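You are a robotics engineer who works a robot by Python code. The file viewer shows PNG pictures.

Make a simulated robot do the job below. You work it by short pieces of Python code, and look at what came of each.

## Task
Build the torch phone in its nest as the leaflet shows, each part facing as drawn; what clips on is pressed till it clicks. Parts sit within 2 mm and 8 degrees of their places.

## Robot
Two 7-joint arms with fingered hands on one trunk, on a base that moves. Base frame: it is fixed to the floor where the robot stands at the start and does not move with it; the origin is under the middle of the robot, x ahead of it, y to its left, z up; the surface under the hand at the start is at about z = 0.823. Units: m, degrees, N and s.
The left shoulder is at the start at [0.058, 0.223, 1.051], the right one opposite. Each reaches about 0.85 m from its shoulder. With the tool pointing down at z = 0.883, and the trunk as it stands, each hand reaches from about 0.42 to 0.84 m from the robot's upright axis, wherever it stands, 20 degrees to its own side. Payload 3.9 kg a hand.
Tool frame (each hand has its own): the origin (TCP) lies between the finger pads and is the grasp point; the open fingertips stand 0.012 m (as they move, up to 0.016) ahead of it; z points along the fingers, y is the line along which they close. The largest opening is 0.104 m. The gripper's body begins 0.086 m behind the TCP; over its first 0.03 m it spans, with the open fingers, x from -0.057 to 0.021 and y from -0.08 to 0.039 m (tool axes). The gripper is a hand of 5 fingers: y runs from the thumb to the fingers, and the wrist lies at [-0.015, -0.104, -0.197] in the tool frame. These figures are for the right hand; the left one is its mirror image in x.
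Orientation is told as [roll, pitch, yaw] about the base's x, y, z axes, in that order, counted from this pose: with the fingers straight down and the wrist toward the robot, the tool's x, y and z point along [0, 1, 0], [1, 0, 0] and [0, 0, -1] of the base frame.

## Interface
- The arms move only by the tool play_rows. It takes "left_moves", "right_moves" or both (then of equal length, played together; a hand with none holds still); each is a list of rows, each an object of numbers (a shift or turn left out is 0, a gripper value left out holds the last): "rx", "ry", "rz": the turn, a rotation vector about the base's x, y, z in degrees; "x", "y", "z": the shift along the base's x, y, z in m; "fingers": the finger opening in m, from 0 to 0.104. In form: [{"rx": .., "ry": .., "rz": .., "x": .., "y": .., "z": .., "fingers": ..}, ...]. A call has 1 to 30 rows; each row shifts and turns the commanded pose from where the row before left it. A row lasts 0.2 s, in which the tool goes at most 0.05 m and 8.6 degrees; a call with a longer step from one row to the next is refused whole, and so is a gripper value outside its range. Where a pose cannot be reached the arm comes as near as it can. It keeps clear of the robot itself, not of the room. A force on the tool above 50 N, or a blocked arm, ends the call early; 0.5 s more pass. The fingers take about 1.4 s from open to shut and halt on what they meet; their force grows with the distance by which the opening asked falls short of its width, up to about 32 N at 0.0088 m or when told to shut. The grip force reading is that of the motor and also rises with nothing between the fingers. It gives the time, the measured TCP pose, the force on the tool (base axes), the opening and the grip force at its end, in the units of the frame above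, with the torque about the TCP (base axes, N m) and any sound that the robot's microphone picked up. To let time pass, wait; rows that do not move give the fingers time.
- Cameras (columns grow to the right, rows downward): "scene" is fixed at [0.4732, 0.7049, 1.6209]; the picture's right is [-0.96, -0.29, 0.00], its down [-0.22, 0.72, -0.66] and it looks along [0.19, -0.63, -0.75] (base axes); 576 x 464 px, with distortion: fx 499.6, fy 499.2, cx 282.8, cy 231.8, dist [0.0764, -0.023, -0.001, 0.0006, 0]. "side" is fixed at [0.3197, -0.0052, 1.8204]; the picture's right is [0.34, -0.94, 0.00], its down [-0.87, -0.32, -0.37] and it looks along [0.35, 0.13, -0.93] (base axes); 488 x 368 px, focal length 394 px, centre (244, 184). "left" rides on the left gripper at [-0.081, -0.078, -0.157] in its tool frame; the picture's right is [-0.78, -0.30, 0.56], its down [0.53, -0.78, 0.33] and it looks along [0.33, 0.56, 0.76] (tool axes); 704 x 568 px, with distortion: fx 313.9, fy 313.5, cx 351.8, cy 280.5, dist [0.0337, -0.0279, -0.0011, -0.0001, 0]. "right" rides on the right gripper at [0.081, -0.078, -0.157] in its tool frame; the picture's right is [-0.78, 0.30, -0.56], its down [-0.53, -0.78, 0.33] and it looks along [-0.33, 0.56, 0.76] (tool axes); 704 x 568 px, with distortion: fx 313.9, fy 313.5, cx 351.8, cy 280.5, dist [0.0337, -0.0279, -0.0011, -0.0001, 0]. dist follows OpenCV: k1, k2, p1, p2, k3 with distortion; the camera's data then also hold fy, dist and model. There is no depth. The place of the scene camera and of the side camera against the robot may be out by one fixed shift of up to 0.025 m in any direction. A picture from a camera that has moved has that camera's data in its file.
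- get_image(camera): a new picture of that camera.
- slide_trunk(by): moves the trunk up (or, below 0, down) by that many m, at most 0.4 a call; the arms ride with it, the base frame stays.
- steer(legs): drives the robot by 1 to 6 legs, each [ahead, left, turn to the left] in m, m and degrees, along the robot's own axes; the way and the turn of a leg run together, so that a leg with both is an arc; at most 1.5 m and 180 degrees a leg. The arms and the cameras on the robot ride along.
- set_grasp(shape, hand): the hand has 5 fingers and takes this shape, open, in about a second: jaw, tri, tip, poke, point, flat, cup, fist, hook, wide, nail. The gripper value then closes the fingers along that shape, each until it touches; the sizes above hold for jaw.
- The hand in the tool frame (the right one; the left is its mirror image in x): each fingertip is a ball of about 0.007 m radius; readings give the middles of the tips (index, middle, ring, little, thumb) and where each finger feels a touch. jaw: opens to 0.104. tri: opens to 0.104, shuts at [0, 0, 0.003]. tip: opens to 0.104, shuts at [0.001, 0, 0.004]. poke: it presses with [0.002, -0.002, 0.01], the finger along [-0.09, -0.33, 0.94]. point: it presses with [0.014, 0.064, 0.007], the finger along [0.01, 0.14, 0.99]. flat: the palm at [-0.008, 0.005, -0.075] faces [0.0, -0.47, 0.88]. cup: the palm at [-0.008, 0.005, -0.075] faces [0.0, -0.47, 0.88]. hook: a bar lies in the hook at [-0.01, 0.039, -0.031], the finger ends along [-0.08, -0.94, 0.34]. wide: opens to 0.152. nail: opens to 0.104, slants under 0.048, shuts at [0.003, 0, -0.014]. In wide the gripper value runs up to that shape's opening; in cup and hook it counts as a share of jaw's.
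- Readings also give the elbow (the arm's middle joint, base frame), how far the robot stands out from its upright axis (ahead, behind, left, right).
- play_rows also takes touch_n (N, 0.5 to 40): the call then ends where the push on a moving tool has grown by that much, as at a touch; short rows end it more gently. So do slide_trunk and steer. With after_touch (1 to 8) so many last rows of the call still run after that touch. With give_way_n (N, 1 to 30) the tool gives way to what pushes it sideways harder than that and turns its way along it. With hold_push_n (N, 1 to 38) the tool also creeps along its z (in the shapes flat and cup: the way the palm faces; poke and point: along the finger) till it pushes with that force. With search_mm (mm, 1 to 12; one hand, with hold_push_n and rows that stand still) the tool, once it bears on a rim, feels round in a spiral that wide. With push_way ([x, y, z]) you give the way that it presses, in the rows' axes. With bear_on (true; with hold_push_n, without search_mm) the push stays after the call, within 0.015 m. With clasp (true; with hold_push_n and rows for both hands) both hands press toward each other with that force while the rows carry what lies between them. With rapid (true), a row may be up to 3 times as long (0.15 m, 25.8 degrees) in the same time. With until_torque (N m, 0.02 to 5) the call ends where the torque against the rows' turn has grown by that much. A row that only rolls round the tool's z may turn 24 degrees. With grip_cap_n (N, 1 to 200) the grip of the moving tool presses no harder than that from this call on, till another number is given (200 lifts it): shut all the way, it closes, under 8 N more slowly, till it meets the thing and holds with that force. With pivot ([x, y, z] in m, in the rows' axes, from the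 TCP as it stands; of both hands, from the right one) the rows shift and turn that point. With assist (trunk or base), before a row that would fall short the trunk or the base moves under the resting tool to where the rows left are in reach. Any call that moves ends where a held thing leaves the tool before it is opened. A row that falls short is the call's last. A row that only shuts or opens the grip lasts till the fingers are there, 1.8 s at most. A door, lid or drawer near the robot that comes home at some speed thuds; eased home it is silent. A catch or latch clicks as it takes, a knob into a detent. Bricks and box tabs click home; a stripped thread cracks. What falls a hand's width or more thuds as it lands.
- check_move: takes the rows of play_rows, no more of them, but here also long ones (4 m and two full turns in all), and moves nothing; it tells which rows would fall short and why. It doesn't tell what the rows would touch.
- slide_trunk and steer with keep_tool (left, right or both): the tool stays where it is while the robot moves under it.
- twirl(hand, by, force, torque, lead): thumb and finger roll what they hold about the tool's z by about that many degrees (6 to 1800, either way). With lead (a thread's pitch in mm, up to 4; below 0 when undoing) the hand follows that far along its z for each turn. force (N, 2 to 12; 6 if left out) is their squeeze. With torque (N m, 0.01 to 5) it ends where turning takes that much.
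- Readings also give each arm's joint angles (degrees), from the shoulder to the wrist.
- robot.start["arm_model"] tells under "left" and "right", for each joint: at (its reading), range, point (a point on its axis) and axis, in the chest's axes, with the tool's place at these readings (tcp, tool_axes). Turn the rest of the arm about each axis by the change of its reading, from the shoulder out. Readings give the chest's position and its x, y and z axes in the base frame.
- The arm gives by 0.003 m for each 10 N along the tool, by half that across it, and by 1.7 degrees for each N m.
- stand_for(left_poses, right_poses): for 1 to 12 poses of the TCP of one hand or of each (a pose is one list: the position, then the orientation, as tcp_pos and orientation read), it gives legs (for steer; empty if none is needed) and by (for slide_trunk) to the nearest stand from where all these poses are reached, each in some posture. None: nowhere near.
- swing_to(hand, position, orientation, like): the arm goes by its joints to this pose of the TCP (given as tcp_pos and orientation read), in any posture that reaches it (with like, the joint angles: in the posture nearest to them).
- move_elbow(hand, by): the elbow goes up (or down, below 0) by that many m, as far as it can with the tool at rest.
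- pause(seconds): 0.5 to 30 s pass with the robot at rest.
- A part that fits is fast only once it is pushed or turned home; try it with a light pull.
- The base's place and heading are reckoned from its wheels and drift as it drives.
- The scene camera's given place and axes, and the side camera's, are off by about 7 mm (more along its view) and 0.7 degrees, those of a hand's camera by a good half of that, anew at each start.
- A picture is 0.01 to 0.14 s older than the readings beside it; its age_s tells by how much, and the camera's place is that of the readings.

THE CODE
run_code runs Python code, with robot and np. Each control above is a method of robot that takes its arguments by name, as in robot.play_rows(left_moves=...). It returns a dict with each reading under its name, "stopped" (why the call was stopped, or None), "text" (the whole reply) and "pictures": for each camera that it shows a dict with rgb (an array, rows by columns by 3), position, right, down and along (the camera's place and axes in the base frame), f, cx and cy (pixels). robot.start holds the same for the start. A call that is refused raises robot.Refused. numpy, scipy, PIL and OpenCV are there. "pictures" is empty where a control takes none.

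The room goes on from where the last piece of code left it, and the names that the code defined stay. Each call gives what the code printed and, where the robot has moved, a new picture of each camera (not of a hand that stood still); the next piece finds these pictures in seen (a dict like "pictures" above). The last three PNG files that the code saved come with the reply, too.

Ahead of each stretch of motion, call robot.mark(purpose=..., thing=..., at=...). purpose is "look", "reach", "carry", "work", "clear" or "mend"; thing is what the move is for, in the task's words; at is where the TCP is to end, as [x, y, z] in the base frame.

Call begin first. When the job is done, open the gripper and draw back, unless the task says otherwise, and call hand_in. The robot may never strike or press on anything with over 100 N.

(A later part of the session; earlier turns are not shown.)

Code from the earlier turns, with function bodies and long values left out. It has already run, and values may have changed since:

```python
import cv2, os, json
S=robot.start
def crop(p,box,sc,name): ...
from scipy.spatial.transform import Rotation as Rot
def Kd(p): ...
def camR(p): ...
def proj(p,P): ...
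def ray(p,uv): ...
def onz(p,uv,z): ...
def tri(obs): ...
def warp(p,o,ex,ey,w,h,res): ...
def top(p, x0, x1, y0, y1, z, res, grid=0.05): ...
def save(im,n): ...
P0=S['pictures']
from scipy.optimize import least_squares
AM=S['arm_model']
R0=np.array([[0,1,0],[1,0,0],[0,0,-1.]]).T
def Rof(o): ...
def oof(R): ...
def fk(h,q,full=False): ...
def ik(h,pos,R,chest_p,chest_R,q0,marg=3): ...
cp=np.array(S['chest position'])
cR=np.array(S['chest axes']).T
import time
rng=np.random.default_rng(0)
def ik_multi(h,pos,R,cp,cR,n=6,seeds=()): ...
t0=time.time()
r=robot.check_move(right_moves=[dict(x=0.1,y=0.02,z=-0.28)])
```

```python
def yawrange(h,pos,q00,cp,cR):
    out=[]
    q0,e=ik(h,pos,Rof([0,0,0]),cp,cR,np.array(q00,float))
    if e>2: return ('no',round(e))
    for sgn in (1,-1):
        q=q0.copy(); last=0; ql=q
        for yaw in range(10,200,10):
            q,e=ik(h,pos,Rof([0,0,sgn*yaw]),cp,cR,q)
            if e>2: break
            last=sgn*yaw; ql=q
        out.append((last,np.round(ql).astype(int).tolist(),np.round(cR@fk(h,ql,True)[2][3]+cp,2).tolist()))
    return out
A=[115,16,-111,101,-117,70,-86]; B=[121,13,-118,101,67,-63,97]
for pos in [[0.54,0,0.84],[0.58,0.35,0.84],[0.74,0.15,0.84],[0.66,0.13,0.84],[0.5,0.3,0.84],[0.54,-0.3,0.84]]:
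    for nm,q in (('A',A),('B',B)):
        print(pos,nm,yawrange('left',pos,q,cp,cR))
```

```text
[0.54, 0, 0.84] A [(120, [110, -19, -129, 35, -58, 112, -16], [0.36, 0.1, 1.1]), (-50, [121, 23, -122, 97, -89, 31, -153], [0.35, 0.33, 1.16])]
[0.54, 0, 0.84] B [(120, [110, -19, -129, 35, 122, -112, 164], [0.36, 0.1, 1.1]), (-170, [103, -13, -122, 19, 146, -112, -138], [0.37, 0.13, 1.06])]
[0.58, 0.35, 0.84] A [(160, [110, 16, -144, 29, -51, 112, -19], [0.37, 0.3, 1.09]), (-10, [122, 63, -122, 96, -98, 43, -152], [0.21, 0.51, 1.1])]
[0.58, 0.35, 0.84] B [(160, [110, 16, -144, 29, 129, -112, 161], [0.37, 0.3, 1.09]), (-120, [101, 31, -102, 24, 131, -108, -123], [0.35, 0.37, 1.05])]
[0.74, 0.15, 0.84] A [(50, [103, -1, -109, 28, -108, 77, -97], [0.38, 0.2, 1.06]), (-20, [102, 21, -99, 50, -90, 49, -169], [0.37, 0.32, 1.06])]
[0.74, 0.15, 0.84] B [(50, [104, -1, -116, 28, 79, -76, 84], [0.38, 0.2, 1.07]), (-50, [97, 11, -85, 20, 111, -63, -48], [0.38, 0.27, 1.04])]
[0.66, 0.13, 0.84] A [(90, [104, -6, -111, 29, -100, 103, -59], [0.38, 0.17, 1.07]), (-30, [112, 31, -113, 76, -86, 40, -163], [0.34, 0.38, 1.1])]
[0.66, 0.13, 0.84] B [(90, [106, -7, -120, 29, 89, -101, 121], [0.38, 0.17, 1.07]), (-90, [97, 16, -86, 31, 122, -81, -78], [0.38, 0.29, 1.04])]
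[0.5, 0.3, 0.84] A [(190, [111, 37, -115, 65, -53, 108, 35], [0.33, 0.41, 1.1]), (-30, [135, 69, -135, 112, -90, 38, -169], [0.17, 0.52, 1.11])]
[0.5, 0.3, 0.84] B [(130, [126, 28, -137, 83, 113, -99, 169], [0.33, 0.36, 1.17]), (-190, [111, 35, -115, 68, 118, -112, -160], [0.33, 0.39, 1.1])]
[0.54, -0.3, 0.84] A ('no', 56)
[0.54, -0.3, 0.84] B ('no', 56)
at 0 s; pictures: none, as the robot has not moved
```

```python
LOG=[]   # all hand pictures with readings
ST=dict(S)
def upd(r):
    for k,v in r.items():
        if k not in('pictures',): ST[k]=v
    return r
def brief(r,hs=('left','right')):
    s='t=%.1f stopped=%s'%(r.get('time_s',-1),r.get('stopped'))
    for h in hs:
        s+='\n %s p=%s o=%s F=%s T=%s gap=%s gf=%s q=%s'%(h,r.get(h+'_tcp_pos'),r.get(h+'_orientation'),r.get(h+'_force'),r.get(h+'_torque'),r.get(h+'_finger_gap'),r.get(h+'_gripper_force'),r.get(h+'_joint angles'))
    known=('time_s','left_','right_','trunk travel','robot x','stands out','chest ')
    ex=[l for l in r['text'].split('\n') if not l.startswith(known) or 'touch' in l]
    if ex: s+='\n '+' | '.join(ex)
    print(s)
robot.mark(purpose='reach',thing='the nest and the parts on the bench',at=[0.56,0.11,1.127])
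r=upd(robot.steer(legs=[[0.090,0.3207,-22.2]]))
print(r['text']); print(r['pictures'].keys())
```

```text
time_s: 3.0
left_tcp_pos: [0.6744, 0.4271, 1.1175]
left_orientation: [-0.1, 0.1, -21.6]
left_force: [-0.3, -0.1, -0.4]
left_torque: [0.03, 0.04, 0.01]
left_finger_gap: 0.1034
left_gripper_force: 0.1
left_shape: jaw
left_fingertips: [[-0.0059, 0.0579, 0.0025], [0.0114, 0.0597, 0.0044], [0.0276, 0.0597, -0.0001], [0.0427, 0.0567, -0.0195], [0.0006, -0.0581, 0.0029]]
left_joint angles: [2.4, 121.3, 39.4, 108.8, 108.4, -74.8, 37.5]
left_elbow: [0.4181, 0.7202, 1.2271]
right_tcp_pos: [0.5428, 0.1093, 1.1268]
right_orientation: [-0.1, 0.0, -21.8]
right_force: [0.1, -1.1, -0.3]
right_torque: [-0.03, 0.0, 0.02]
right_finger_gap: 0.1035
right_gripper_force: 0.0
right_shape: jaw
right_fingertips: [[0.0065, 0.0578, 0.0032], [-0.0106, 0.0586, 0.0038], [-0.0278, 0.059, 0.0003], [-0.0426, 0.0568, -0.0186], [0.0001, -0.059, 0.0023]]
right_joint angles: [150.9, 22.8, -97.4, 102.0, -77.4, 85.7, -102.2]
right_elbow: [0.2613, -0.1095, 1.2928]
trunk travel left (down, up): [-0.175, 0.216]
robot x, y, heading: [0.1437, 0.2923, -21.8]
stands out: [0.517, 0.424, 0.577, 0.392]
chest position: [0.1652, 0.2886, 1.0571]
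chest axes: [[0.9155, -0.366, -0.1673], [0.3711, 0.9286, -0.0009], [0.1557, -0.0612, 0.9859]]
dict_keys([])
at 3 s; pictures: scene, right, left, side
```

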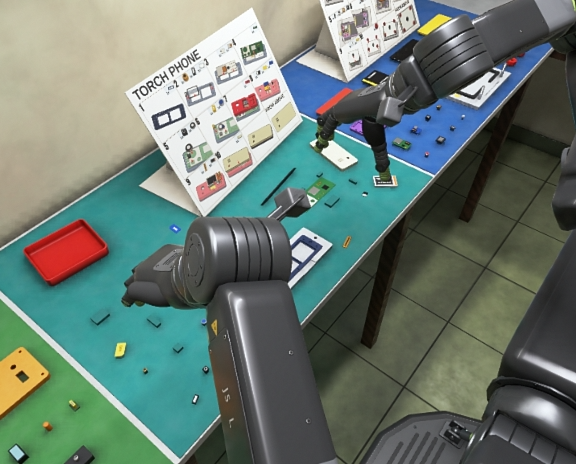

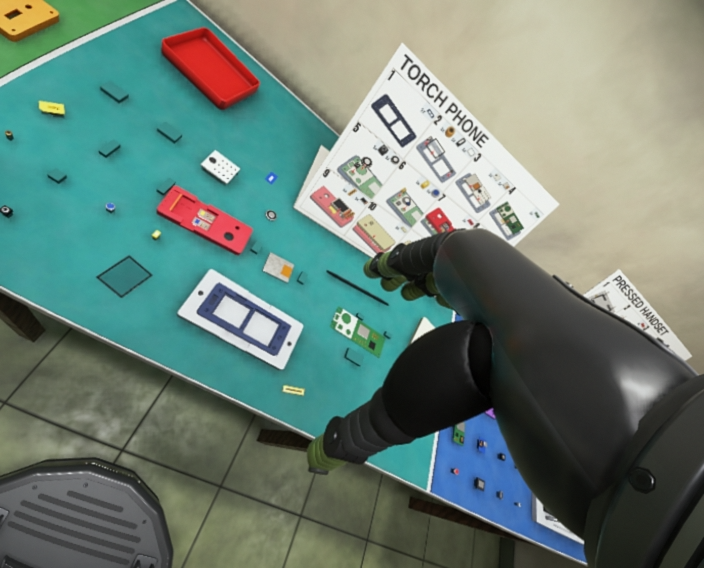

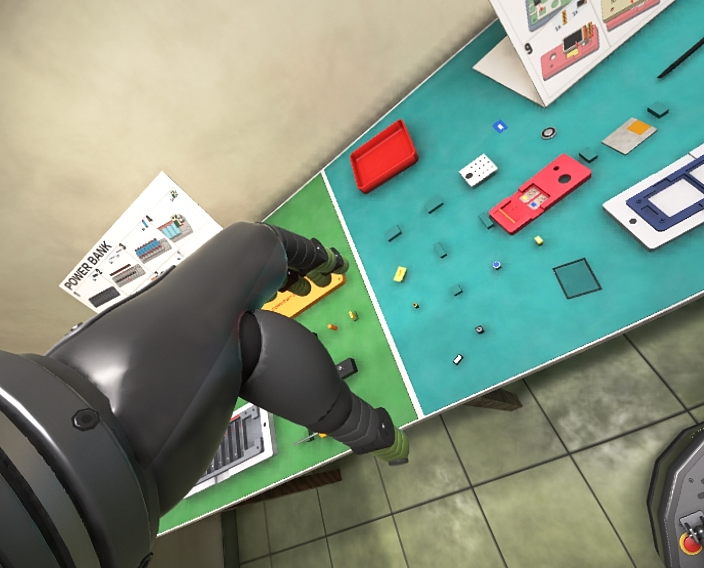

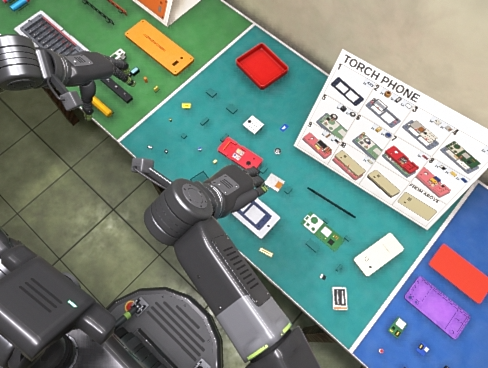

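```python
import pickle
def snap(h,tag=''):
    r=robot.get_image(camera=h)
    p=dict(r['pictures'][h]); p['tag']=tag; p['cam']=h
    for k in ('tcp_pos','orientation','fingertips','finger_gap','shape','joint angles','force'):
        p[k]=r.get(h+'_'+k, ST.get(h+'_'+k))
    p['id']=len(LOG); LOG.append(p); return p
r=robot.get_image(camera='right'); print(r['text']); print(r.keys())
pr=snap('right','stand'); pl=snap('left','stand')
# leaflet corners
C={}
C['TL']=tri([(P0['scene'],(124.6,92.0)),(P0['right'],(431.5,41.5)),(P0['side'],(342.2,48.5)),(pr,(402,42))])
C['TR']=tri([(P0['scene'],(251.6,7.2)),(P0['right'],(569.3,233)),(pr,(559,203))])
C['BL']=tri([(P0['scene'],(203.2,217)),(P0['right'],(307.3,170)),(P0['side'],(293.6,145.2)),(pr,(294,207))])
C['BR']=tri([(P0['scene'],(302.6,120)),(P0['side'],(427,229.4))])
for k,v in C.items(): print(k,v)
```

```text
taken
dict_keys(['stopped', 'text', 'taken', 'pictures'])
TL (array([ 0.9972, -0.006 ,  1.0847]), [array([ 0.6, -5.1]), array([-3.5,  0.9]), array([1.1, 0.3]), array([-4.1, -0.6])])
TR (array([ 0.8809, -0.4091,  1.0828]), [array([ 1.9, -4.9]), array([-4.3,  0.2]), array([-2.8, -0.7])])
BL (array([0.857 , 0.0356, 0.8212]), [array([ 0.1, -2.7]), array([-2. ,  0.4]), array([1.4, 0.6]), array([-3.2, -1.2])])
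BR (array([ 0.7415, -0.3631,  0.8161]), [array([-0.3, -0.2]), array([-0.2,  0.3])])
at 3 s; pictures: none, as the robot has not moved
```

```python
cp=np.array(ST['chest position']); cR=np.array(ST['chest axes']).T
TL=np.array([0.9972,-0.006,1.0847]);TR=np.array([0.8809,-0.4091,1.0828]);BL=np.array([0.857,0.0356,0.8212])
Lx=(TR-TL); LW=np.linalg.norm(Lx); Lx/=LW; Ly=BL-TL; Ly-=Lx*(Ly@Lx); LH=np.linalg.norm(Ly); Ly/=LH; Ln=np.cross(Ly,Lx); print(LW,LH,Ln)
# nominal camera in tool frame
CT={}
for h,p in (('right',pr),('left',pl)):
    Rt=Rof(p['orientation']); CT[h]=(Rt.T@(p['position']-np.array(p['tcp_pos'])),Rt.T@camR(p)); print(CT[h])
def fakecam(h,pos,R):
    t,Rc=CT[h]; M=R@Rc
    return dict(position=np.array(pos)+R@t,right=M[:,0],down=M[:,1],along=M[:,2],f=313.9,fy=313.5,cx=351.8,cy=280.5,dist=pr['dist'])
mask=np.zeros((568,704),np.uint8)
cv2.fillPoly(mask,[np.array([(360,262),(400,240),(470,225),(500,235),(704,370),(704,568),(590,568),(480,410),(330,478),(303,470),(303,440),(380,380),(400,340),(440,320),(400,300),(362,280)])],1)
mask[:3]=1;mask[-3:]=1;mask[:,:3]=1;mask[:,-3:]=1
from scipy.ndimage import distance_transform_edt as edt, map_coordinates as mapc
sd=edt(1-mask)-edt(mask)
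handpts=np.array([[0.006,0.066,0.01],[-0.043,0.064,-0.012],[0,-0.067,0.01],[0.024,0.074,-0.05],[-0.058,0.074,-0.05],[0.081,-0.078,-0.157],[0.11,-0.078,-0.157],[0,0.05,-0.13]])
def evalpose(x,U,V,ret=False):
    pos=x[:3]; R=Rof(x[3:6]*100); c=fakecam('right',pos,R)
    G=np.array([TL+Lx*u+Ly*v for u in U for v in V]); uv=proj(c,G)
    a=proj(c,G+Lx*0.001)-uv; b=proj(c,G+Ly*0.001)-uv
    sv=np.array([np.linalg.svd(np.stack([i,j]))[1][1] for i,j in zip(a,b)])
    cl=np.clip(uv,[0,0],[703,567]); d=mapc(sd,[cl[:,1],cl[:,0]],order=1)-np.linalg.norm(uv-cl,axis=1).clip(0,500)
    H=pos+handpts@R.T; clr=((H-TL)@Ln).min(); zc=H[:,2].min()
    wr=pos+R@np.array([-0.015,-0.104,-0.197]); sh=cp+cR@np.array([0.039,-0.2244,0])
    cost=-np.log(sv+1e-3).mean()-0.5*np.log(sv.min()+1e-3)+0.02*np.maximum(0,3-d).mean()*5+100*max(0,0.04-clr)+100*max(0,0.885-zc)+100*max(0,np.linalg.norm(wr-sh)-0.62)+0.15*np.sum((x[3:6]-[0,0,-0.22])**2)
    if ret: return sv.min(),sv.mean(),d.min(),clr,zc,np.linalg.norm(wr-sh)
    return cost
from scipy.optimize import minimize
V=np.linspace(0.04,0.28,5); sol={}
for nm,U in (('all',np.linspace(0.02,0.40,5)),('L',np.linspace(0.02,0.21,4)),('R',np.linspace(0.21,0.40,4))):
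    best=None
    for k in range(4):
        x0=np.r_[0.68,-0.1-U.mean()*0.6,0.95,rng.normal(0,0.15,3)+[0,0,-0.22]]
        o=minimize(evalpose,x0,args=(U,V),method='Nelder-Mead',options=dict(maxfev=900,initial_simplex=x0+np.r_[[np.zeros(6)],np.diag([.04,.04,.04,.15,.15,.15])]))
        if best is None or o.fun<best.fun: best=o
    sol[nm]=best.x; print(nm,best.x,np.round(evalpose(best.x,U,V,True),3),ik('right',best.x[:3],Rof(best.x[3:]*100),cp,cR,np.array(ST['right_joint angles'])))
```

```text
0.419546076134672 0.30136164693509493 [-0.8407  0.2403  0.4853]
(array([ 0.081 , -0.0784, -0.1569]), array([[-0.776 , -0.5359, -0.3326],
       [ 0.2989, -0.7768,  0.5543],
       [-0.5554,  0.3307,  0.763 ]]))
(array([-0.0811, -0.0784, -0.159 ]), array([[-0.7749,  0.5366,  0.334 ],
       [-0.297 , -0.7756,  0.5569],
       [ 0.5579,  0.3324,  0.7604]]))
all [ 0.6852 -0.2759  0.9379  0.3204 -0.21   -0.2823] [ 0.941  1.018 -6.294  0.079  0.906  0.529] (array([ 101.3088,   58.0132,  -93.1155,   73.4875,  -75.3889,   23.971 , -161.6172]), np.float64(0.000810972357497002))
L [ 0.7644 -0.1881  0.942   0.2075 -0.2775 -0.2815] [1.143 1.286 3.003 0.04  0.903 0.515] (array([ 107.0671,   43.4489, -102.1559,   78.2158, -133.4167,   27.3236, -104.4417]), np.float64(0.000533389427765854))
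R [ 0.7255 -0.358   0.9473  0.3404 -0.2807 -0.4699] [1.131 1.356 3.    0.04  0.908 0.561] (array([ 105.1474,   51.0085, -103.8436,   62.0191, -115.5793,   12.9743, -114.0838]), np.float64(0.0005600707960341043))
at 3 s; pictures: none, as the robot has not moved
```

```python
from scipy.spatial.transform import Slerp
def cur(h): return np.array(ST[h+'_tcp_pos'],float),Rof(ST[h+'_orientation'])
def path_rows(p0,R0_,wps,step=0.04,astep=7.0,f0=None,f1=None,n=None,ease=True,blend=0.0):
    # wps: list of (pos,R); returns rows along the polyline with rounded corners and eased ends
    Ps=[np.array(p0,float)]+[np.array(w[0],float) for w in wps]; Rs=[R0_]+[w[1] for w in wps]
    L=[max(np.linalg.norm(Ps[i+1]-Ps[i])/step,np.degrees(Rot.from_matrix(Rs[i+1]@Rs[i].T).magnitude())/astep,1e-6) for i in range(len(wps))]
    s=np.r_[0,np.cumsum(L)]; T=s[-1]
    N=n or max(1,int(np.ceil(T+(1.2 if ease and T>1.5 else 0))))
    w=np.ones(N)
    if ease and N>=3: w[0]=0.5; w[-1]=0.35
    u=np.r_[0,np.cumsum(w)]/w.sum()*T; u[-1]=T
    sl=Slerp(s,Rot.from_matrix(np.array(Rs))); Pa=np.array(Ps)
    PP=np.stack([np.interp(u,s,Pa[:,k]) for k in range(3)],1); RR=sl(np.clip(u,0,T))
    rows=[]
    for i in range(N):
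        d=PP[i+1]-PP[i]; rv=np.degrees((RR[i+1]*RR[i].inv()).as_rotvec())
        row=dict(x=float(d[0]),y=float(d[1]),z=float(d[2]),rx=float(rv[0]),ry=float(rv[1]),rz=float(rv[2]))
        if f1 is not None: row['fingers']=float(f1)
        rows.append(row)
    return rows
def go(h,wps,fingers=None,step=0.04,astep=7.0,check=True,quiet=False,n=None,extra=0,**kw):
    p,R=cur(h); rows=path_rows(p,R,wps,step,astep,f1=fingers,n=n)+[{} for _ in range(extra)]
    rows=[r if r else dict(x=0.0) for r in rows]
    if check:
        c=robot.check_move(**{h+'_moves':rows[:30]})
        if 'every row is in reach' not in c['text']: print(c['text']); return None
    r=upd(robot.play_rows(**{h+'_moves':rows},**kw))
    if not quiet: brief(r,(h,))
    return r
def leaf(p,u0,u1,v0,v1,res):
    return warp(p,TL+Lx*u0+Ly*v0,Lx,Ly,int((u1-u0)/res),int((v1-v0)/res),res)
x=sol['L']
robot.mark(purpose='look',thing='the leaflet',at=x[:3].round(3).tolist())
r=go('right',[(x[:3],Rof(x[3:]*100))])
pL=snap('right','leafL')
save(leaf(pL,-0.01,0.26,-0.01,0.31,0.00025),'a.png')
```

```text
t=6.4 stopped=None
 right p=[0.7654, -0.1874, 0.9435] o=[20.8, -27.7, -28.3] F=[-0.8, 0.9, -1.1] T=[0.02, 0.02, -0.03] gap=0.1038 gf=0.1 q=[111.8, 42.9, -109.0, 79.1, -134.1, 25.6, -99.0]
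 right joints allow a turn about the tool's z of: [110.0, -80.0]
at 6 s; pictures: scene, right, side, a.png
```

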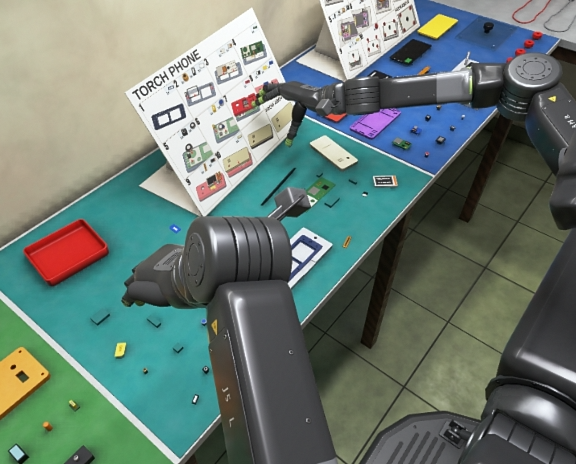

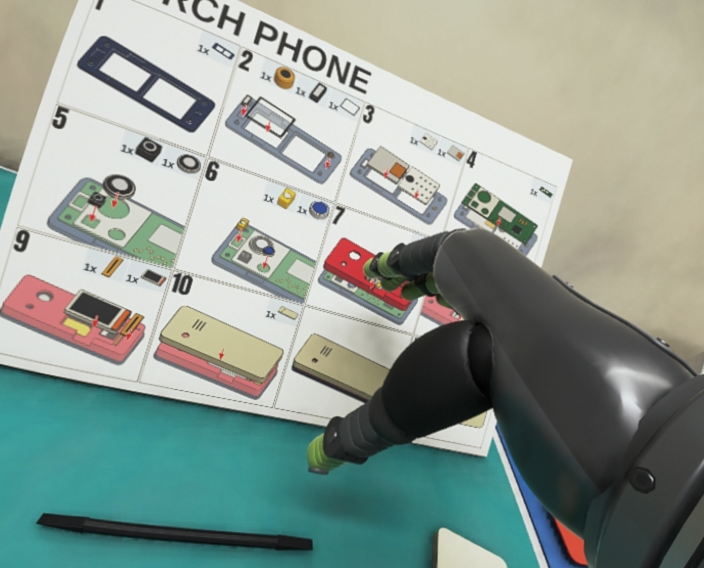

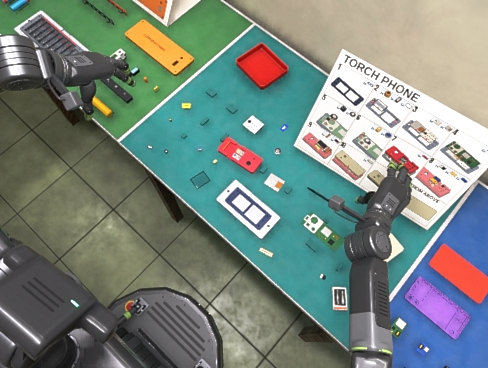

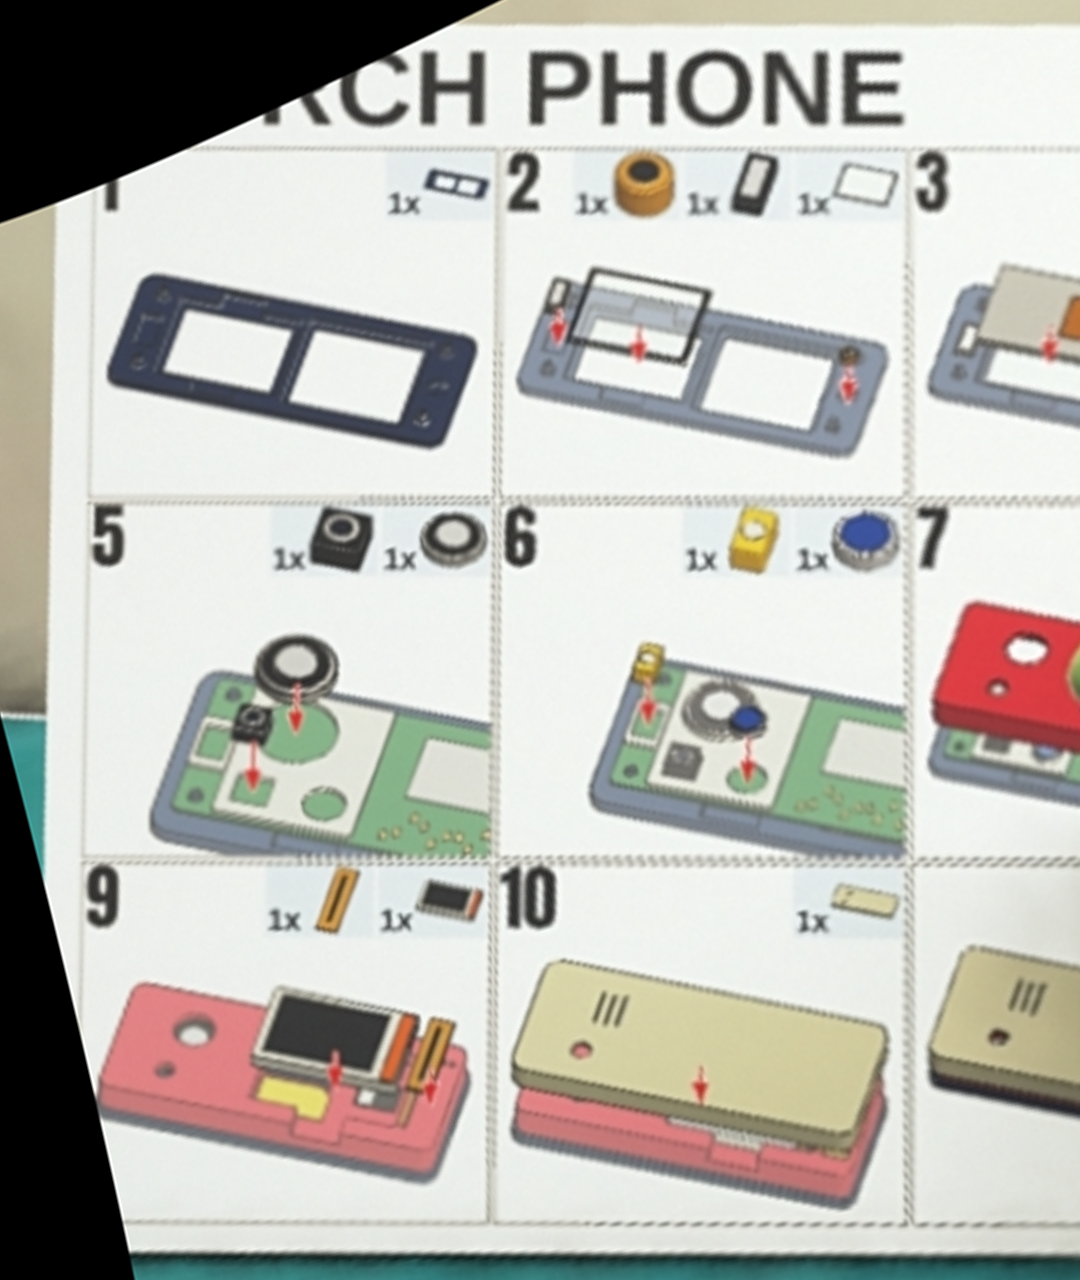

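```python
U=np.linspace(0.32,0.40,3); V8=np.linspace(0.125,0.2,3)
def c2(x): return evalpose(x,U,V8)+0.3*evalpose(x,np.linspace(0.23,0.39,3),np.linspace(0.05,0.2,3))
best=None
for k in range(5):
    x0=sol['R']+np.r_[rng.normal(0,0.02,3),rng.normal(0,0.1,3)]
    o=minimize(c2,x0,method='Nelder-Mead',options=dict(maxfev=1200,initial_simplex=x0+np.r_[[np.zeros(6)],np.diag([.04,.04,.04,.15,.15,.15])]))
    if best is None or o.fun<best.fun: best=o
x=best.x; print(x,np.round(evalpose(x,U,V8,True),3),np.round(evalpose(x,np.linspace(0.23,0.39,3),np.linspace(0.05,0.2,3),True),3),ik('right',x[:3],Rof(x[3:]*100),cp,cR,np.array(ST['right_joint angles'])))
save(leaf(pL,0.1,0.22,0.03,0.21,0.00015),'a.png')
save(leaf(pL,0.0,0.12,0.12,0.3,0.00015),'b.png')
save(leaf(pL,0.2,0.43,0.03,0.21,0.0002),'c.png')
```

```text
[ 0.7856 -0.3644  1.0125  0.3917 -0.499  -0.4227] [1.317 1.488 2.999 0.04  0.956 0.608] [1.089 1.424 3.003 0.04  0.956 0.608] (array([  99.3989,   39.511 ,  -97.1611,   38.8773, -137.1657,  -13.4968, -103.3094]), np.float64(0.0029787875669533125))
at 6 s; pictures: a.png, b.png, c.png
```

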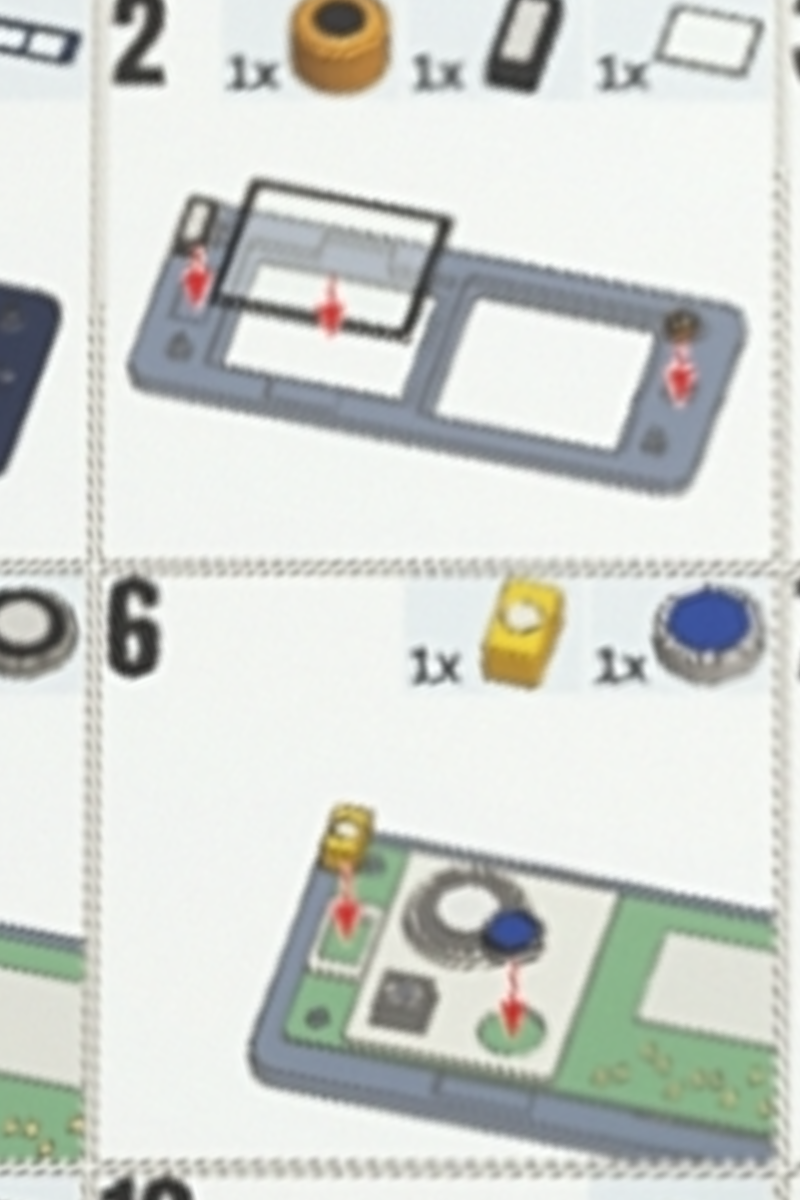

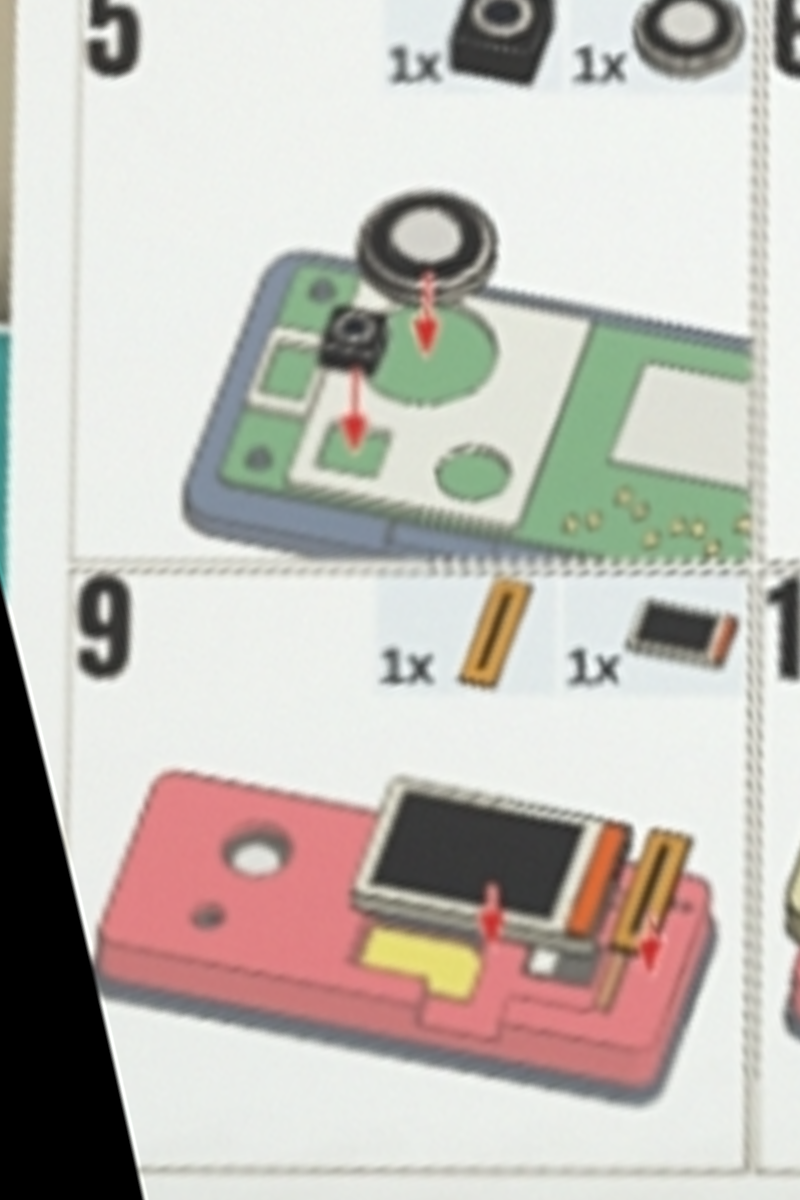

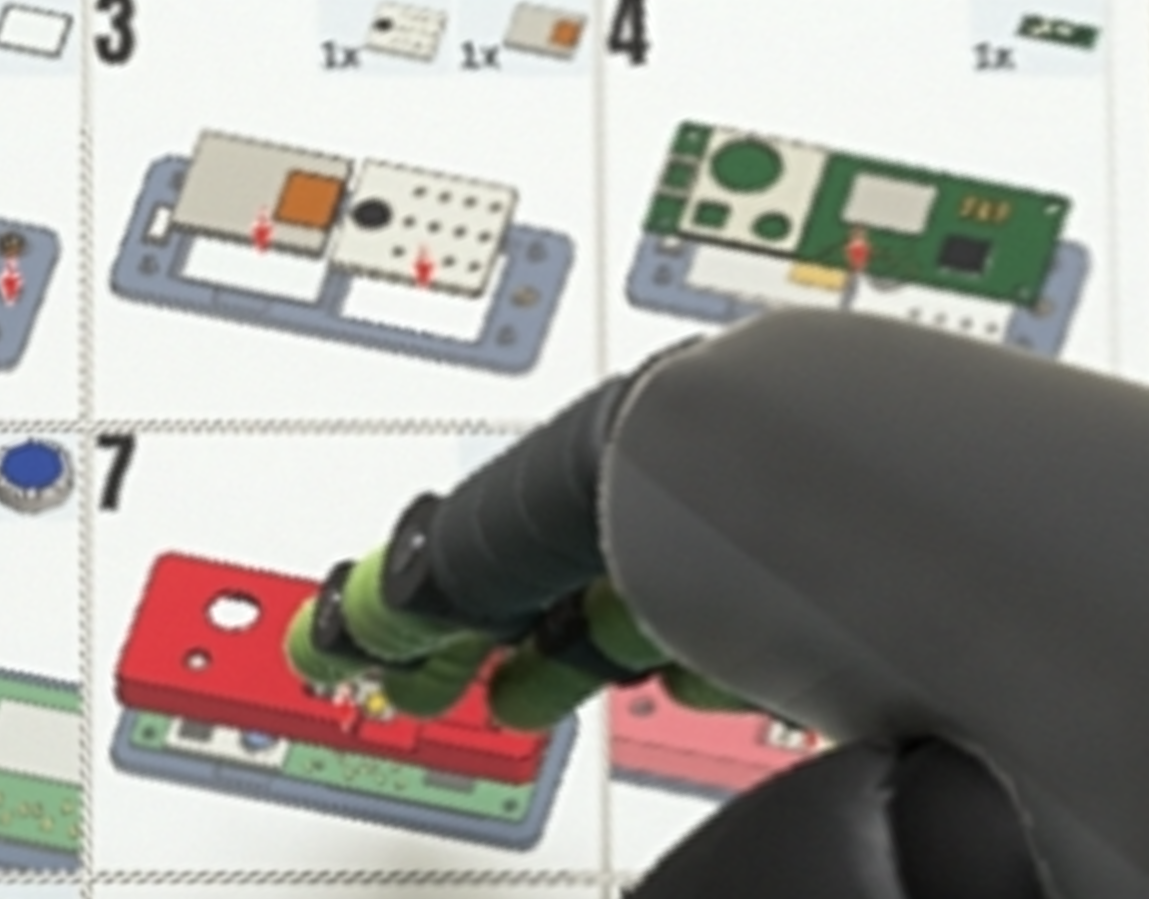

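```python
p0,Ra=cur('right'); Rb=Rof(x[3:]*100); sl=Slerp([0,1],Rot.from_matrix([Ra,Rb]))
print([round(((p0+(x[:3]-p0)*s+handpts@sl(s).as_matrix().T-TL)@Ln).min(),3) for s in np.linspace(0,1,6)])
robot.mark(purpose='look',thing='the leaflet',at=x[:3].round(3).tolist())
r=go('right',[(x[:3],Rb)])
pR=snap('right','leafR')
save(leaf(pR,0.2,0.44,0.03,0.31,0.00022),'a.png')
save(leaf(pR,0.3,0.43,0.11,0.22,0.00011),'b.png')
```

```text
[np.float64(0.04), np.float64(0.04), np.float64(0.039), np.float64(0.039), np.float64(0.04), np.float64(0.04)]
t=8.2 stopped=None
 right p=[0.7827, -0.3655, 1.0135] o=[39.1, -50.1, -41.9] F=[0.1, -1.0, -0.4] T=[0.01, -0.01, 0.0] gap=0.1038 gf=0.0 q=[98.9, 40.8, -94.8, 40.8, -140.1, -12.9, -102.4]
 right joints allow a turn about the tool's z of: [100.0, -20.0]
at 8 s; pictures: scene, right, side, a.png, b.png
```

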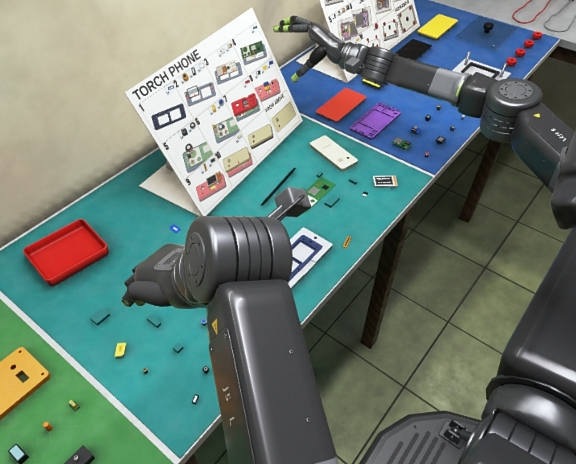

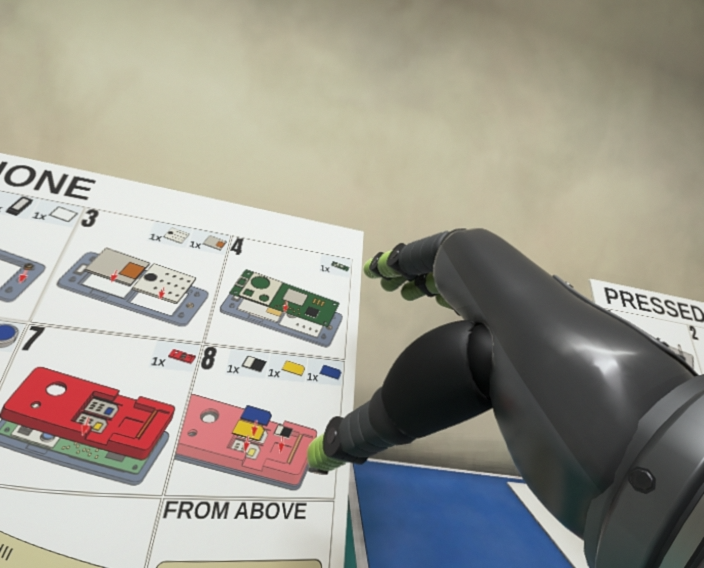

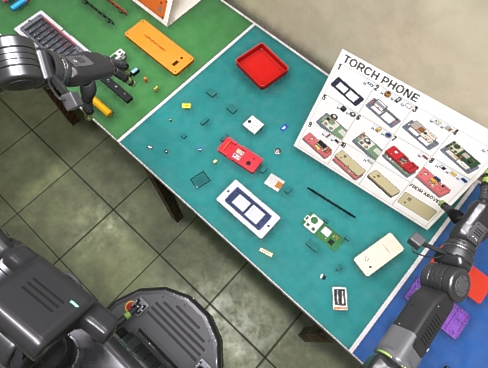

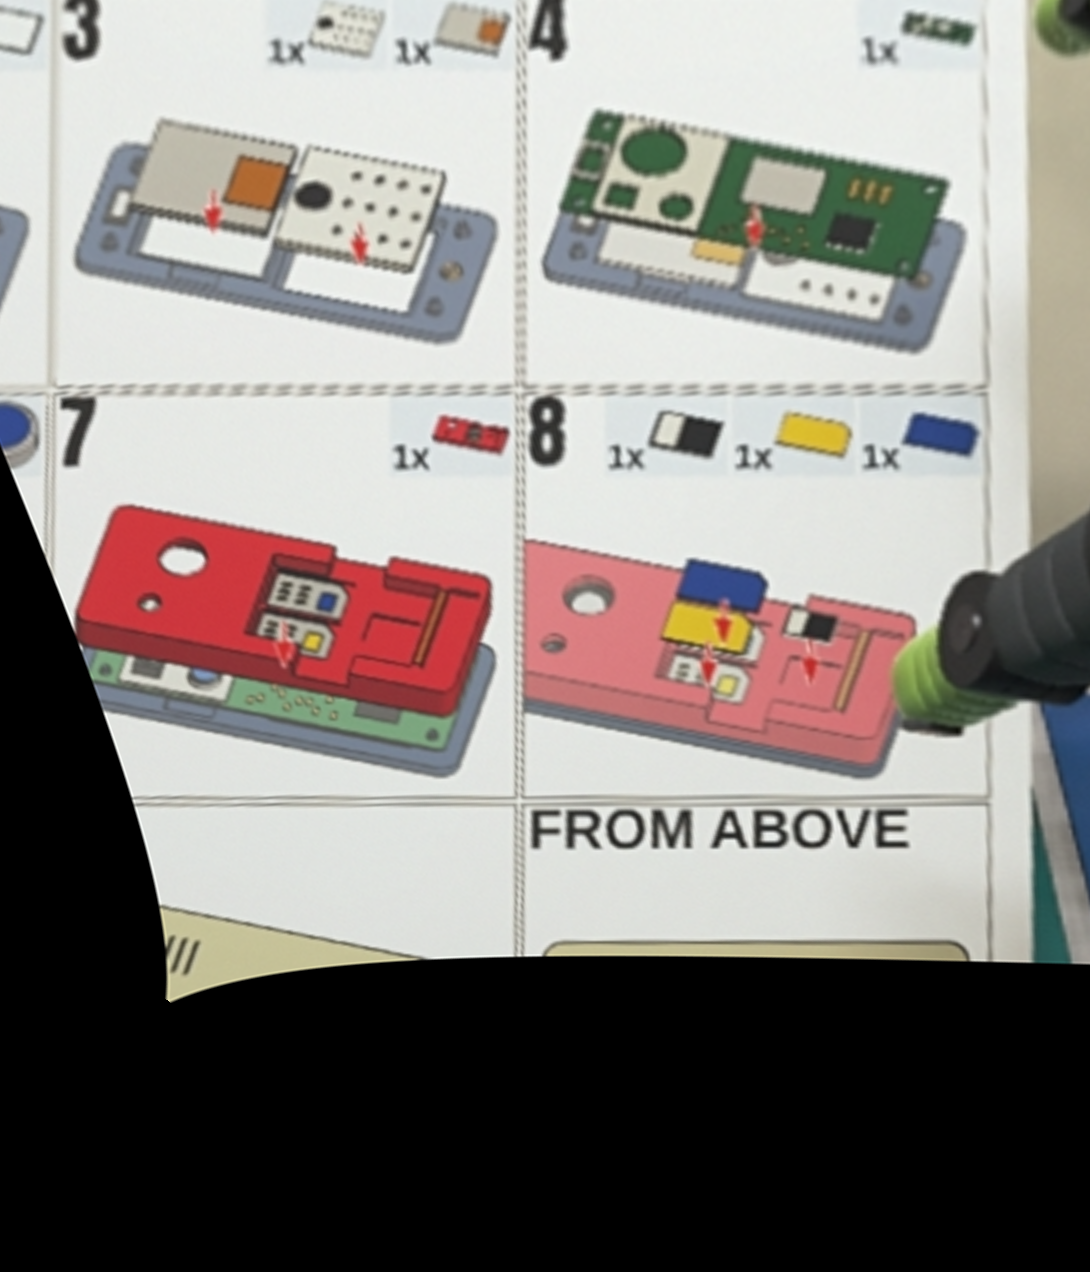

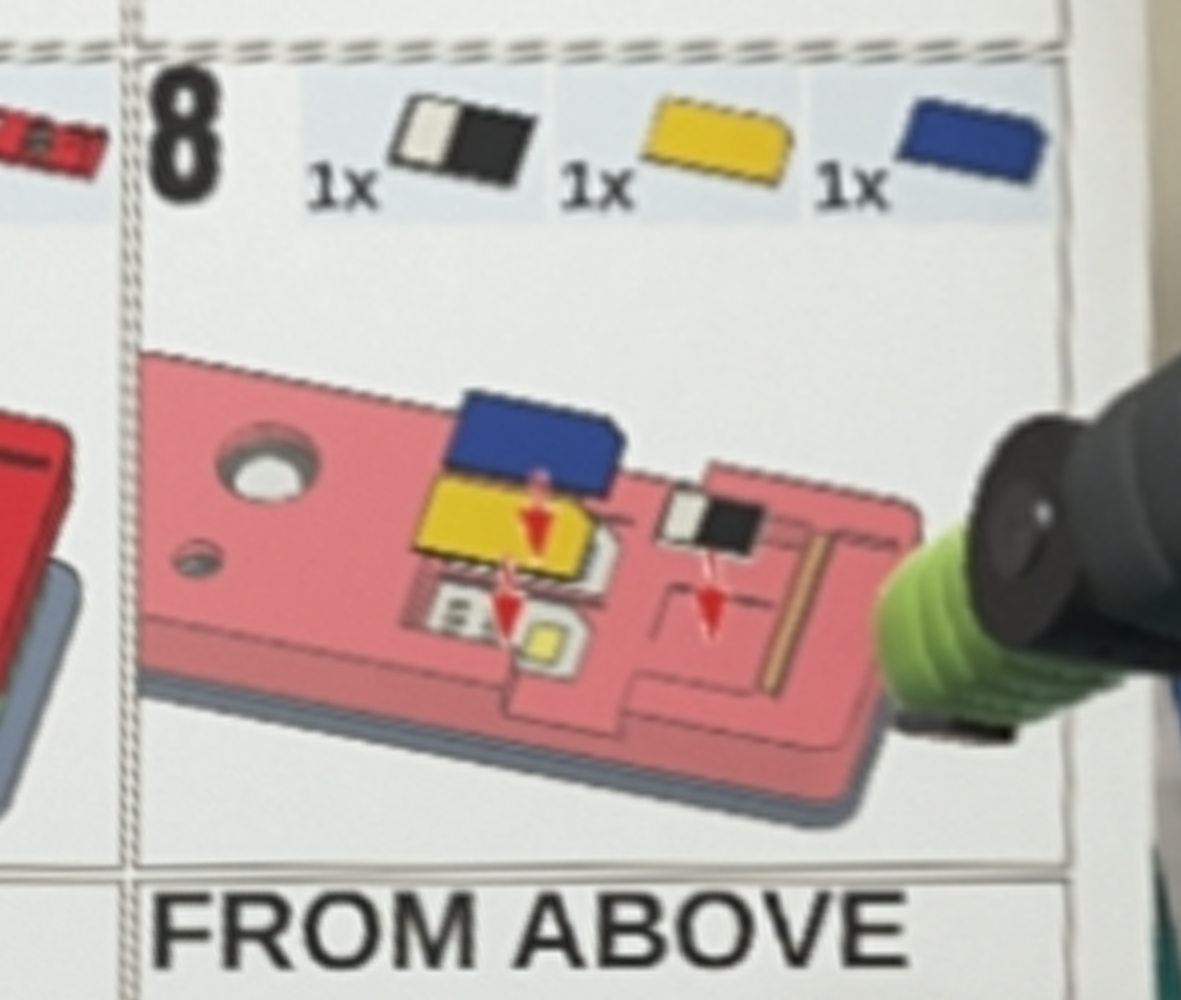

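```python
CT0={}
for h in ('left','right'):
    p=P0[h]; Rt=Rof(S[h+'_orientation']); CT0[h]=(Rt.T@(p['position']-np.array(S[h+'_tcp_pos'])),Rt.T@camR(p)); print(h,CT0[h])
for p in LOG:
    h=p['cam']; Rt=Rof(p['orientation']); print(p['tag'],h,Rt.T@(p['position']-np.array(p['tcp_pos'])),np.degrees(Rot.from_matrix(CT0[h][1].T@Rt.T@camR(p)).as_rotvec()))
for k in range(3):
    p=robot.get_image(camera='right')['pictures']['right']; print(p['position'],p['along'],p['age_s'],np.abs(p['rgb'].astype(int)-pR['rgb']).mean())
    p=robot.get_image(camera='left')['pictures']['left']; print(p['position'],p['along'],p['age_s'],np.abs(p['rgb'].astype(int)-pl['rgb']).mean())
print(pl['position'],ST['left_tcp_pos'],ST['chest position'],ST['robot x, y, heading'])
print(r['text'])
```

```text
left (array([-0.0812, -0.0776, -0.1572]), array([[-0.7752,  0.5368,  0.3331],
       [-0.2988, -0.7761,  0.5554],
       [ 0.5566,  0.331 ,  0.762 ]]))
right (array([ 0.0818, -0.0786, -0.1575]), array([[-0.7764, -0.5343, -0.3344],
       [ 0.2948, -0.7768,  0.5565],
       [-0.5571,  0.3335,  0.7606]]))
stand right [ 0.081  -0.0784 -0.1569] [-0.092  -0.1932 -0.1633]
stand left [-0.0811 -0.0784 -0.159 ] [ 0.0707 -0.1187 -0.0498]
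leafL right [ 0.0799 -0.0791 -0.1577] [-0.1264 -0.0627 -0.0358]
leafR right [ 0.0814 -0.0779 -0.1569] [-0.0607 -0.1324 -0.0647]
[ 0.6228 -0.2701  1.0648] [ 0.8711 -0.4831 -0.0884] 0.041 5.279406910211268
[0.5729 0.3801 1.2774] [ 0.6398  0.1031 -0.7616] 0.033 7.05503427763551
[ 0.6228 -0.2701  1.0648] [ 0.8711 -0.4831 -0.0884] 0.041 11.83650184725779
[0.5729 0.3801 1.2774] [ 0.6398  0.1031 -0.7616] 0.033 13.077422275128042
[ 0.6228 -0.2701  1.0648] [ 0.8711 -0.4831 -0.0884] 0.041 7.082667286865131
[0.5729 0.3801 1.2774] [ 0.6398  0.1031 -0.7616] 0.033 8.487599365130174
[0.572  0.3807 1.2768] [0.6742, 0.4264, 1.1178] [0.167, 0.2867, 1.056] [0.1437, 0.2922, -21.8]
time_s: 8.2
left_tcp_pos: [0.6742, 0.4264, 1.1178]
left_orientation: [-0.1, 0.1, -21.6]
left_force: [0.0, -0.5, -0.1]
left_torque: [0.0, 0.0, 0.0]
left_finger_gap: 0.1034
left_gripper_force: 0.0
left_shape: jaw
left_fingertips: [[-0.0059, 0.0579, 0.0025], [0.0114, 0.0597, 0.0044], [0.0276, 0.0597, -0.0001], [0.0427, 0.0567, -0.0195], [0.0006, -0.0581, 0.0029]]
left_joint angles: [2.6, 121.0, 39.4, 108.9, 108.3, -75.0, 37.5]
left_elbow: [0.4174, 0.7159, 1.2257]
right_tcp_pos: [0.7827, -0.3655, 1.0135]
right_orientation: [39.1, -50.1, -41.9]
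right_force: [0.1, -1.0, -0.4]
right_torque: [0.01, -0.01, 0.0]
right_finger_gap: 0.1038
right_gripper_force: 0.0
right_shape: jaw
right_fingertips: [[0.0065, 0.0578, 0.0032], [-0.0106, 0.0586, 0.0038], [-0.0278, 0.059, 0.0003], [-0.0426, 0.0568, -0.0186], [0.0001, -0.059, 0.0023]]
right_joint angles: [98.9, 40.8, -94.8, 40.8, -140.1, -12.9, -102.4]
right_elbow: [0.2844, -0.2141, 1.0445]
right joints allow a turn about the tool's z of: [100.0, -20.0]
trunk travel left (down, up): [-0.175, 0.216]
robot x, y, heading: [0.1437, 0.2922, -21.8]
stands out: [0.887, 0.424, 0.577, 0.5]
chest position: [0.167, 0.2867, 1.056]
chest axes: [[0.9153, -0.3658, -0.1687], [0.3711, 0.9286, 0.0], [0.1566, -0.0626, 0.9857]]
at 8 s; pictures: none, as the robot has not moved
```

```python
def nrmR(M): u,s,vt=np.linalg.svd(M); return u@vt
Mm=np.diag([-1,1,1.])
Rr=nrmR(sum(Rof(p['orientation']).T@camR(p) for p in LOG if p['cam']=='right')+CT0['right'][1]+sum(Mm@m@Mm for m in [CT0['left'][1],CT['left'][1]]))
CT={'right':(np.array([0.081,-0.078,-0.157]),Rr),'left':(np.array([-0.081,-0.078,-0.157]),Mm@Rr@Mm)}
print(Rr)
HB=-22.5
en=np.array([np.cos(np.radians(HB)),np.sin(np.radians(HB)),0]); et=np.array([-en[1],en[0],0]); ez=np.array([0,0,1.])
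O=np.array([0.638,0.094,0.823]); BM=np.stack([en,et,ez],1)
def W(n,t,z): return O+BM@np.array([n,t,z])
def Bc(P): return (np.asarray(P)-O)@BM
cp=np.array(ST['chest position']); cR=np.array(ST['chest axes']).T
hp=np.array([[x_,y_,z_] for x_ in(-0.055,0.02) for y_,z_ in ((0.07,0.01),(-0.066,0.01),(0.07,-0.06),(-0.05,-0.13),(0.03,-0.13))])
def obscost(x,ret=False,h='right'):
    pos=x[:3]; R=Rof(x[3:6]*100); c=fakecam('right',pos,R)
    G=np.array([W(n,t,z) for n in(-0.028,0.028) for t in(-0.062,0.062) for z in (0.008,0.035)]); uv=proj(c,G)
    g0=W(0,0,0.012); sv=np.linalg.norm(proj(c,g0+en*0.001)-proj(c,g0)); sv2=np.linalg.norm(proj(c,g0+et*0.001)-proj(c,g0))
    cl=np.clip(uv,[0,0],[703,567]); d=mapc(sd,[cl[:,1],cl[:,0]],order=1)-np.linalg.norm(uv-cl,axis=1).clip(0,500)
    H=Bc(pos+hp@R.T); cb=Bc(c['position']); wr=pos+R@np.array([-0.015,-0.104,-0.197]); wb=Bc(wr)
    lc=np.array([-0.078,np.clip(cb[1],-0.136,0.1),np.clip(cb[2],0.165,0.3)]); dl=np.linalg.norm(cb-lc)
    sh=cp+cR@np.array([0.039,-0.2244,0])
    az=np.degrees(np.arctan2(cb[0],-cb[1]))
    cost=-np.log(sv+1e-3)-0.4*np.log(sv2+1e-3)+0.1*np.maximum(0,15-d).mean()+100*max(0,0.045-H[:,2].min())+100*max(0,H[:,1].max()+0.125)+100*max(0,0.10-dl)+100*max(0,cb[1]+0.14)+100*max(0,0.10-wb[2])+100*max(0,np.linalg.norm(wr-sh)-0.6)+100*max(0,-((pos+hp@R.T-TL)@Ln).min()+0.05)+(az/40)**2+0.2*np.sum((x[3:6]-[0,0,-0.22])**2)
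    if ret: return dict(sv=sv,sv2=sv2,d=d.min(),cam=cb,wrist=wb,zmin=H[:,2].min(),tmax=H[:,1].max(),dl=dl,uv=uv.mean(0))
    return cost
res=[]
for k in range(8):
    x0=np.r_[W(0.05,-0.22,0.08)+rng.normal(0,0.02,3),rng.normal(0,0.35,3)]
    o=minimize(obscost,x0,method='Nelder-Mead',options=dict(maxfev=1500,initial_simplex=x0+np.r_[[np.zeros(6)],np.diag([.04,.04,.04,.25,.25,.25])]))
    res.append(o)
for o in sorted(res,key=lambda o:o.fun)[:4]:
    x=o.x; print(round(o.fun,2),x,{k:np.round(v,3) for k,v in obscost(x,True).items()}); 
    for q in (ST['right_joint angles'],A,B):
        qq,e=ik('right',x[:3],Rof(x[3:]*100),cp,cR,np.array(q,float)); print('   ',np.round(qq),round(e,1))
```

```text
[[-0.7759 -0.5354 -0.3337]
 [ 0.2971 -0.7767  0.5554]
 [-0.5565  0.3318  0.7617]]
-0.68 [ 0.6683 -0.1251  0.8967  0.022  -0.009   0.2561] {'sv': np.float64(1.902), 'sv2': np.float64(1.213), 'd': np.float64(14.997), 'cam': array([ 0.002, -0.201,  0.232]), 'wrist': array([ 0.057, -0.286,  0.268]), 'zmin': np.float64(0.061), 'tmax': np.float64(-0.125), 'dl': np.float64(0.103), 'uv': array([ 76.23 , 119.326])}
    [ 128.   39. -144.   83. -161.  -20.  -89.] 78.4
    [ 116.   45. -108.   90.  -90.   44. -169.] 51.7
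    [109.  42. -98.  73. 112. -55. -20.] 0.0
-0.55 [ 0.6295 -0.1071  0.9081  0.059   0.2146  0.1285] {'sv': np.float64(1.594), 'sv2': np.float64(1.497), 'd': np.float64(15.007), 'cam': array([ 0.022, -0.144,  0.267]), 'wrist': array([ 0.069, -0.233,  0.304]), 'zmin': np.float64(0.045), 'tmax': np.float64(-0.127), 'dl': np.float64(0.1), 'uv': array([113.327, 127.058])}
    [ 103.   36.  -81.   75.  -90.   85. -169.] 17.5
    [ 103.   36.  -81.   75.  -90.   85. -169.] 17.5
    [ 117.   33. -107.   69.  111.  -73.    1.] 0.0
-0.49 [ 0.6259 -0.1235  0.9191  0.058   0.1898  0.1346] {'sv': np.float64(1.543), 'sv2': np.float64(1.402), 'd': np.float64(13.667), 'cam': array([ 0.018, -0.165,  0.277]), 'wrist': array([ 0.064, -0.254,  0.314]), 'zmin': np.float64(0.059), 'tmax': np.float64(-0.144), 'dl': np.float64(0.1), 'uv': array([105.282, 118.358])}
    [ 104.   39.  -81.   77.  -90.   83. -169.] 23.5
    [ 104.   39.  -81.   77.  -90.   83. -169.] 23.5
    [ 119.   36. -109.   70.  113.  -71.   -2.] 0.0
-0.47 [ 0.63   -0.1113  0.9161  0.4856  0.0017 -0.4024] {'sv': np.float64(1.647), 'sv2': np.float64(1.107), 'd': np.float64(15.01), 'cam': array([-0.022, -0.23 ,  0.258]), 'wrist': array([-0.076, -0.311,  0.213]), 'zmin': np.float64(0.045), 'tmax': np.float64(-0.153), 'dl': np.float64(0.11), 'uv': array([118.402, 499.951])}
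    [ 122.   61. -121.  109. -121.   24.  -73.] 0.0
    [ 109.   64. -104.  109. -119.   30.  -81.] 0.0
    [ 117.   62. -114.  109.   60.  -27.  103.] 0.0
at 8 s; pictures: none, as the robot has not moved
```

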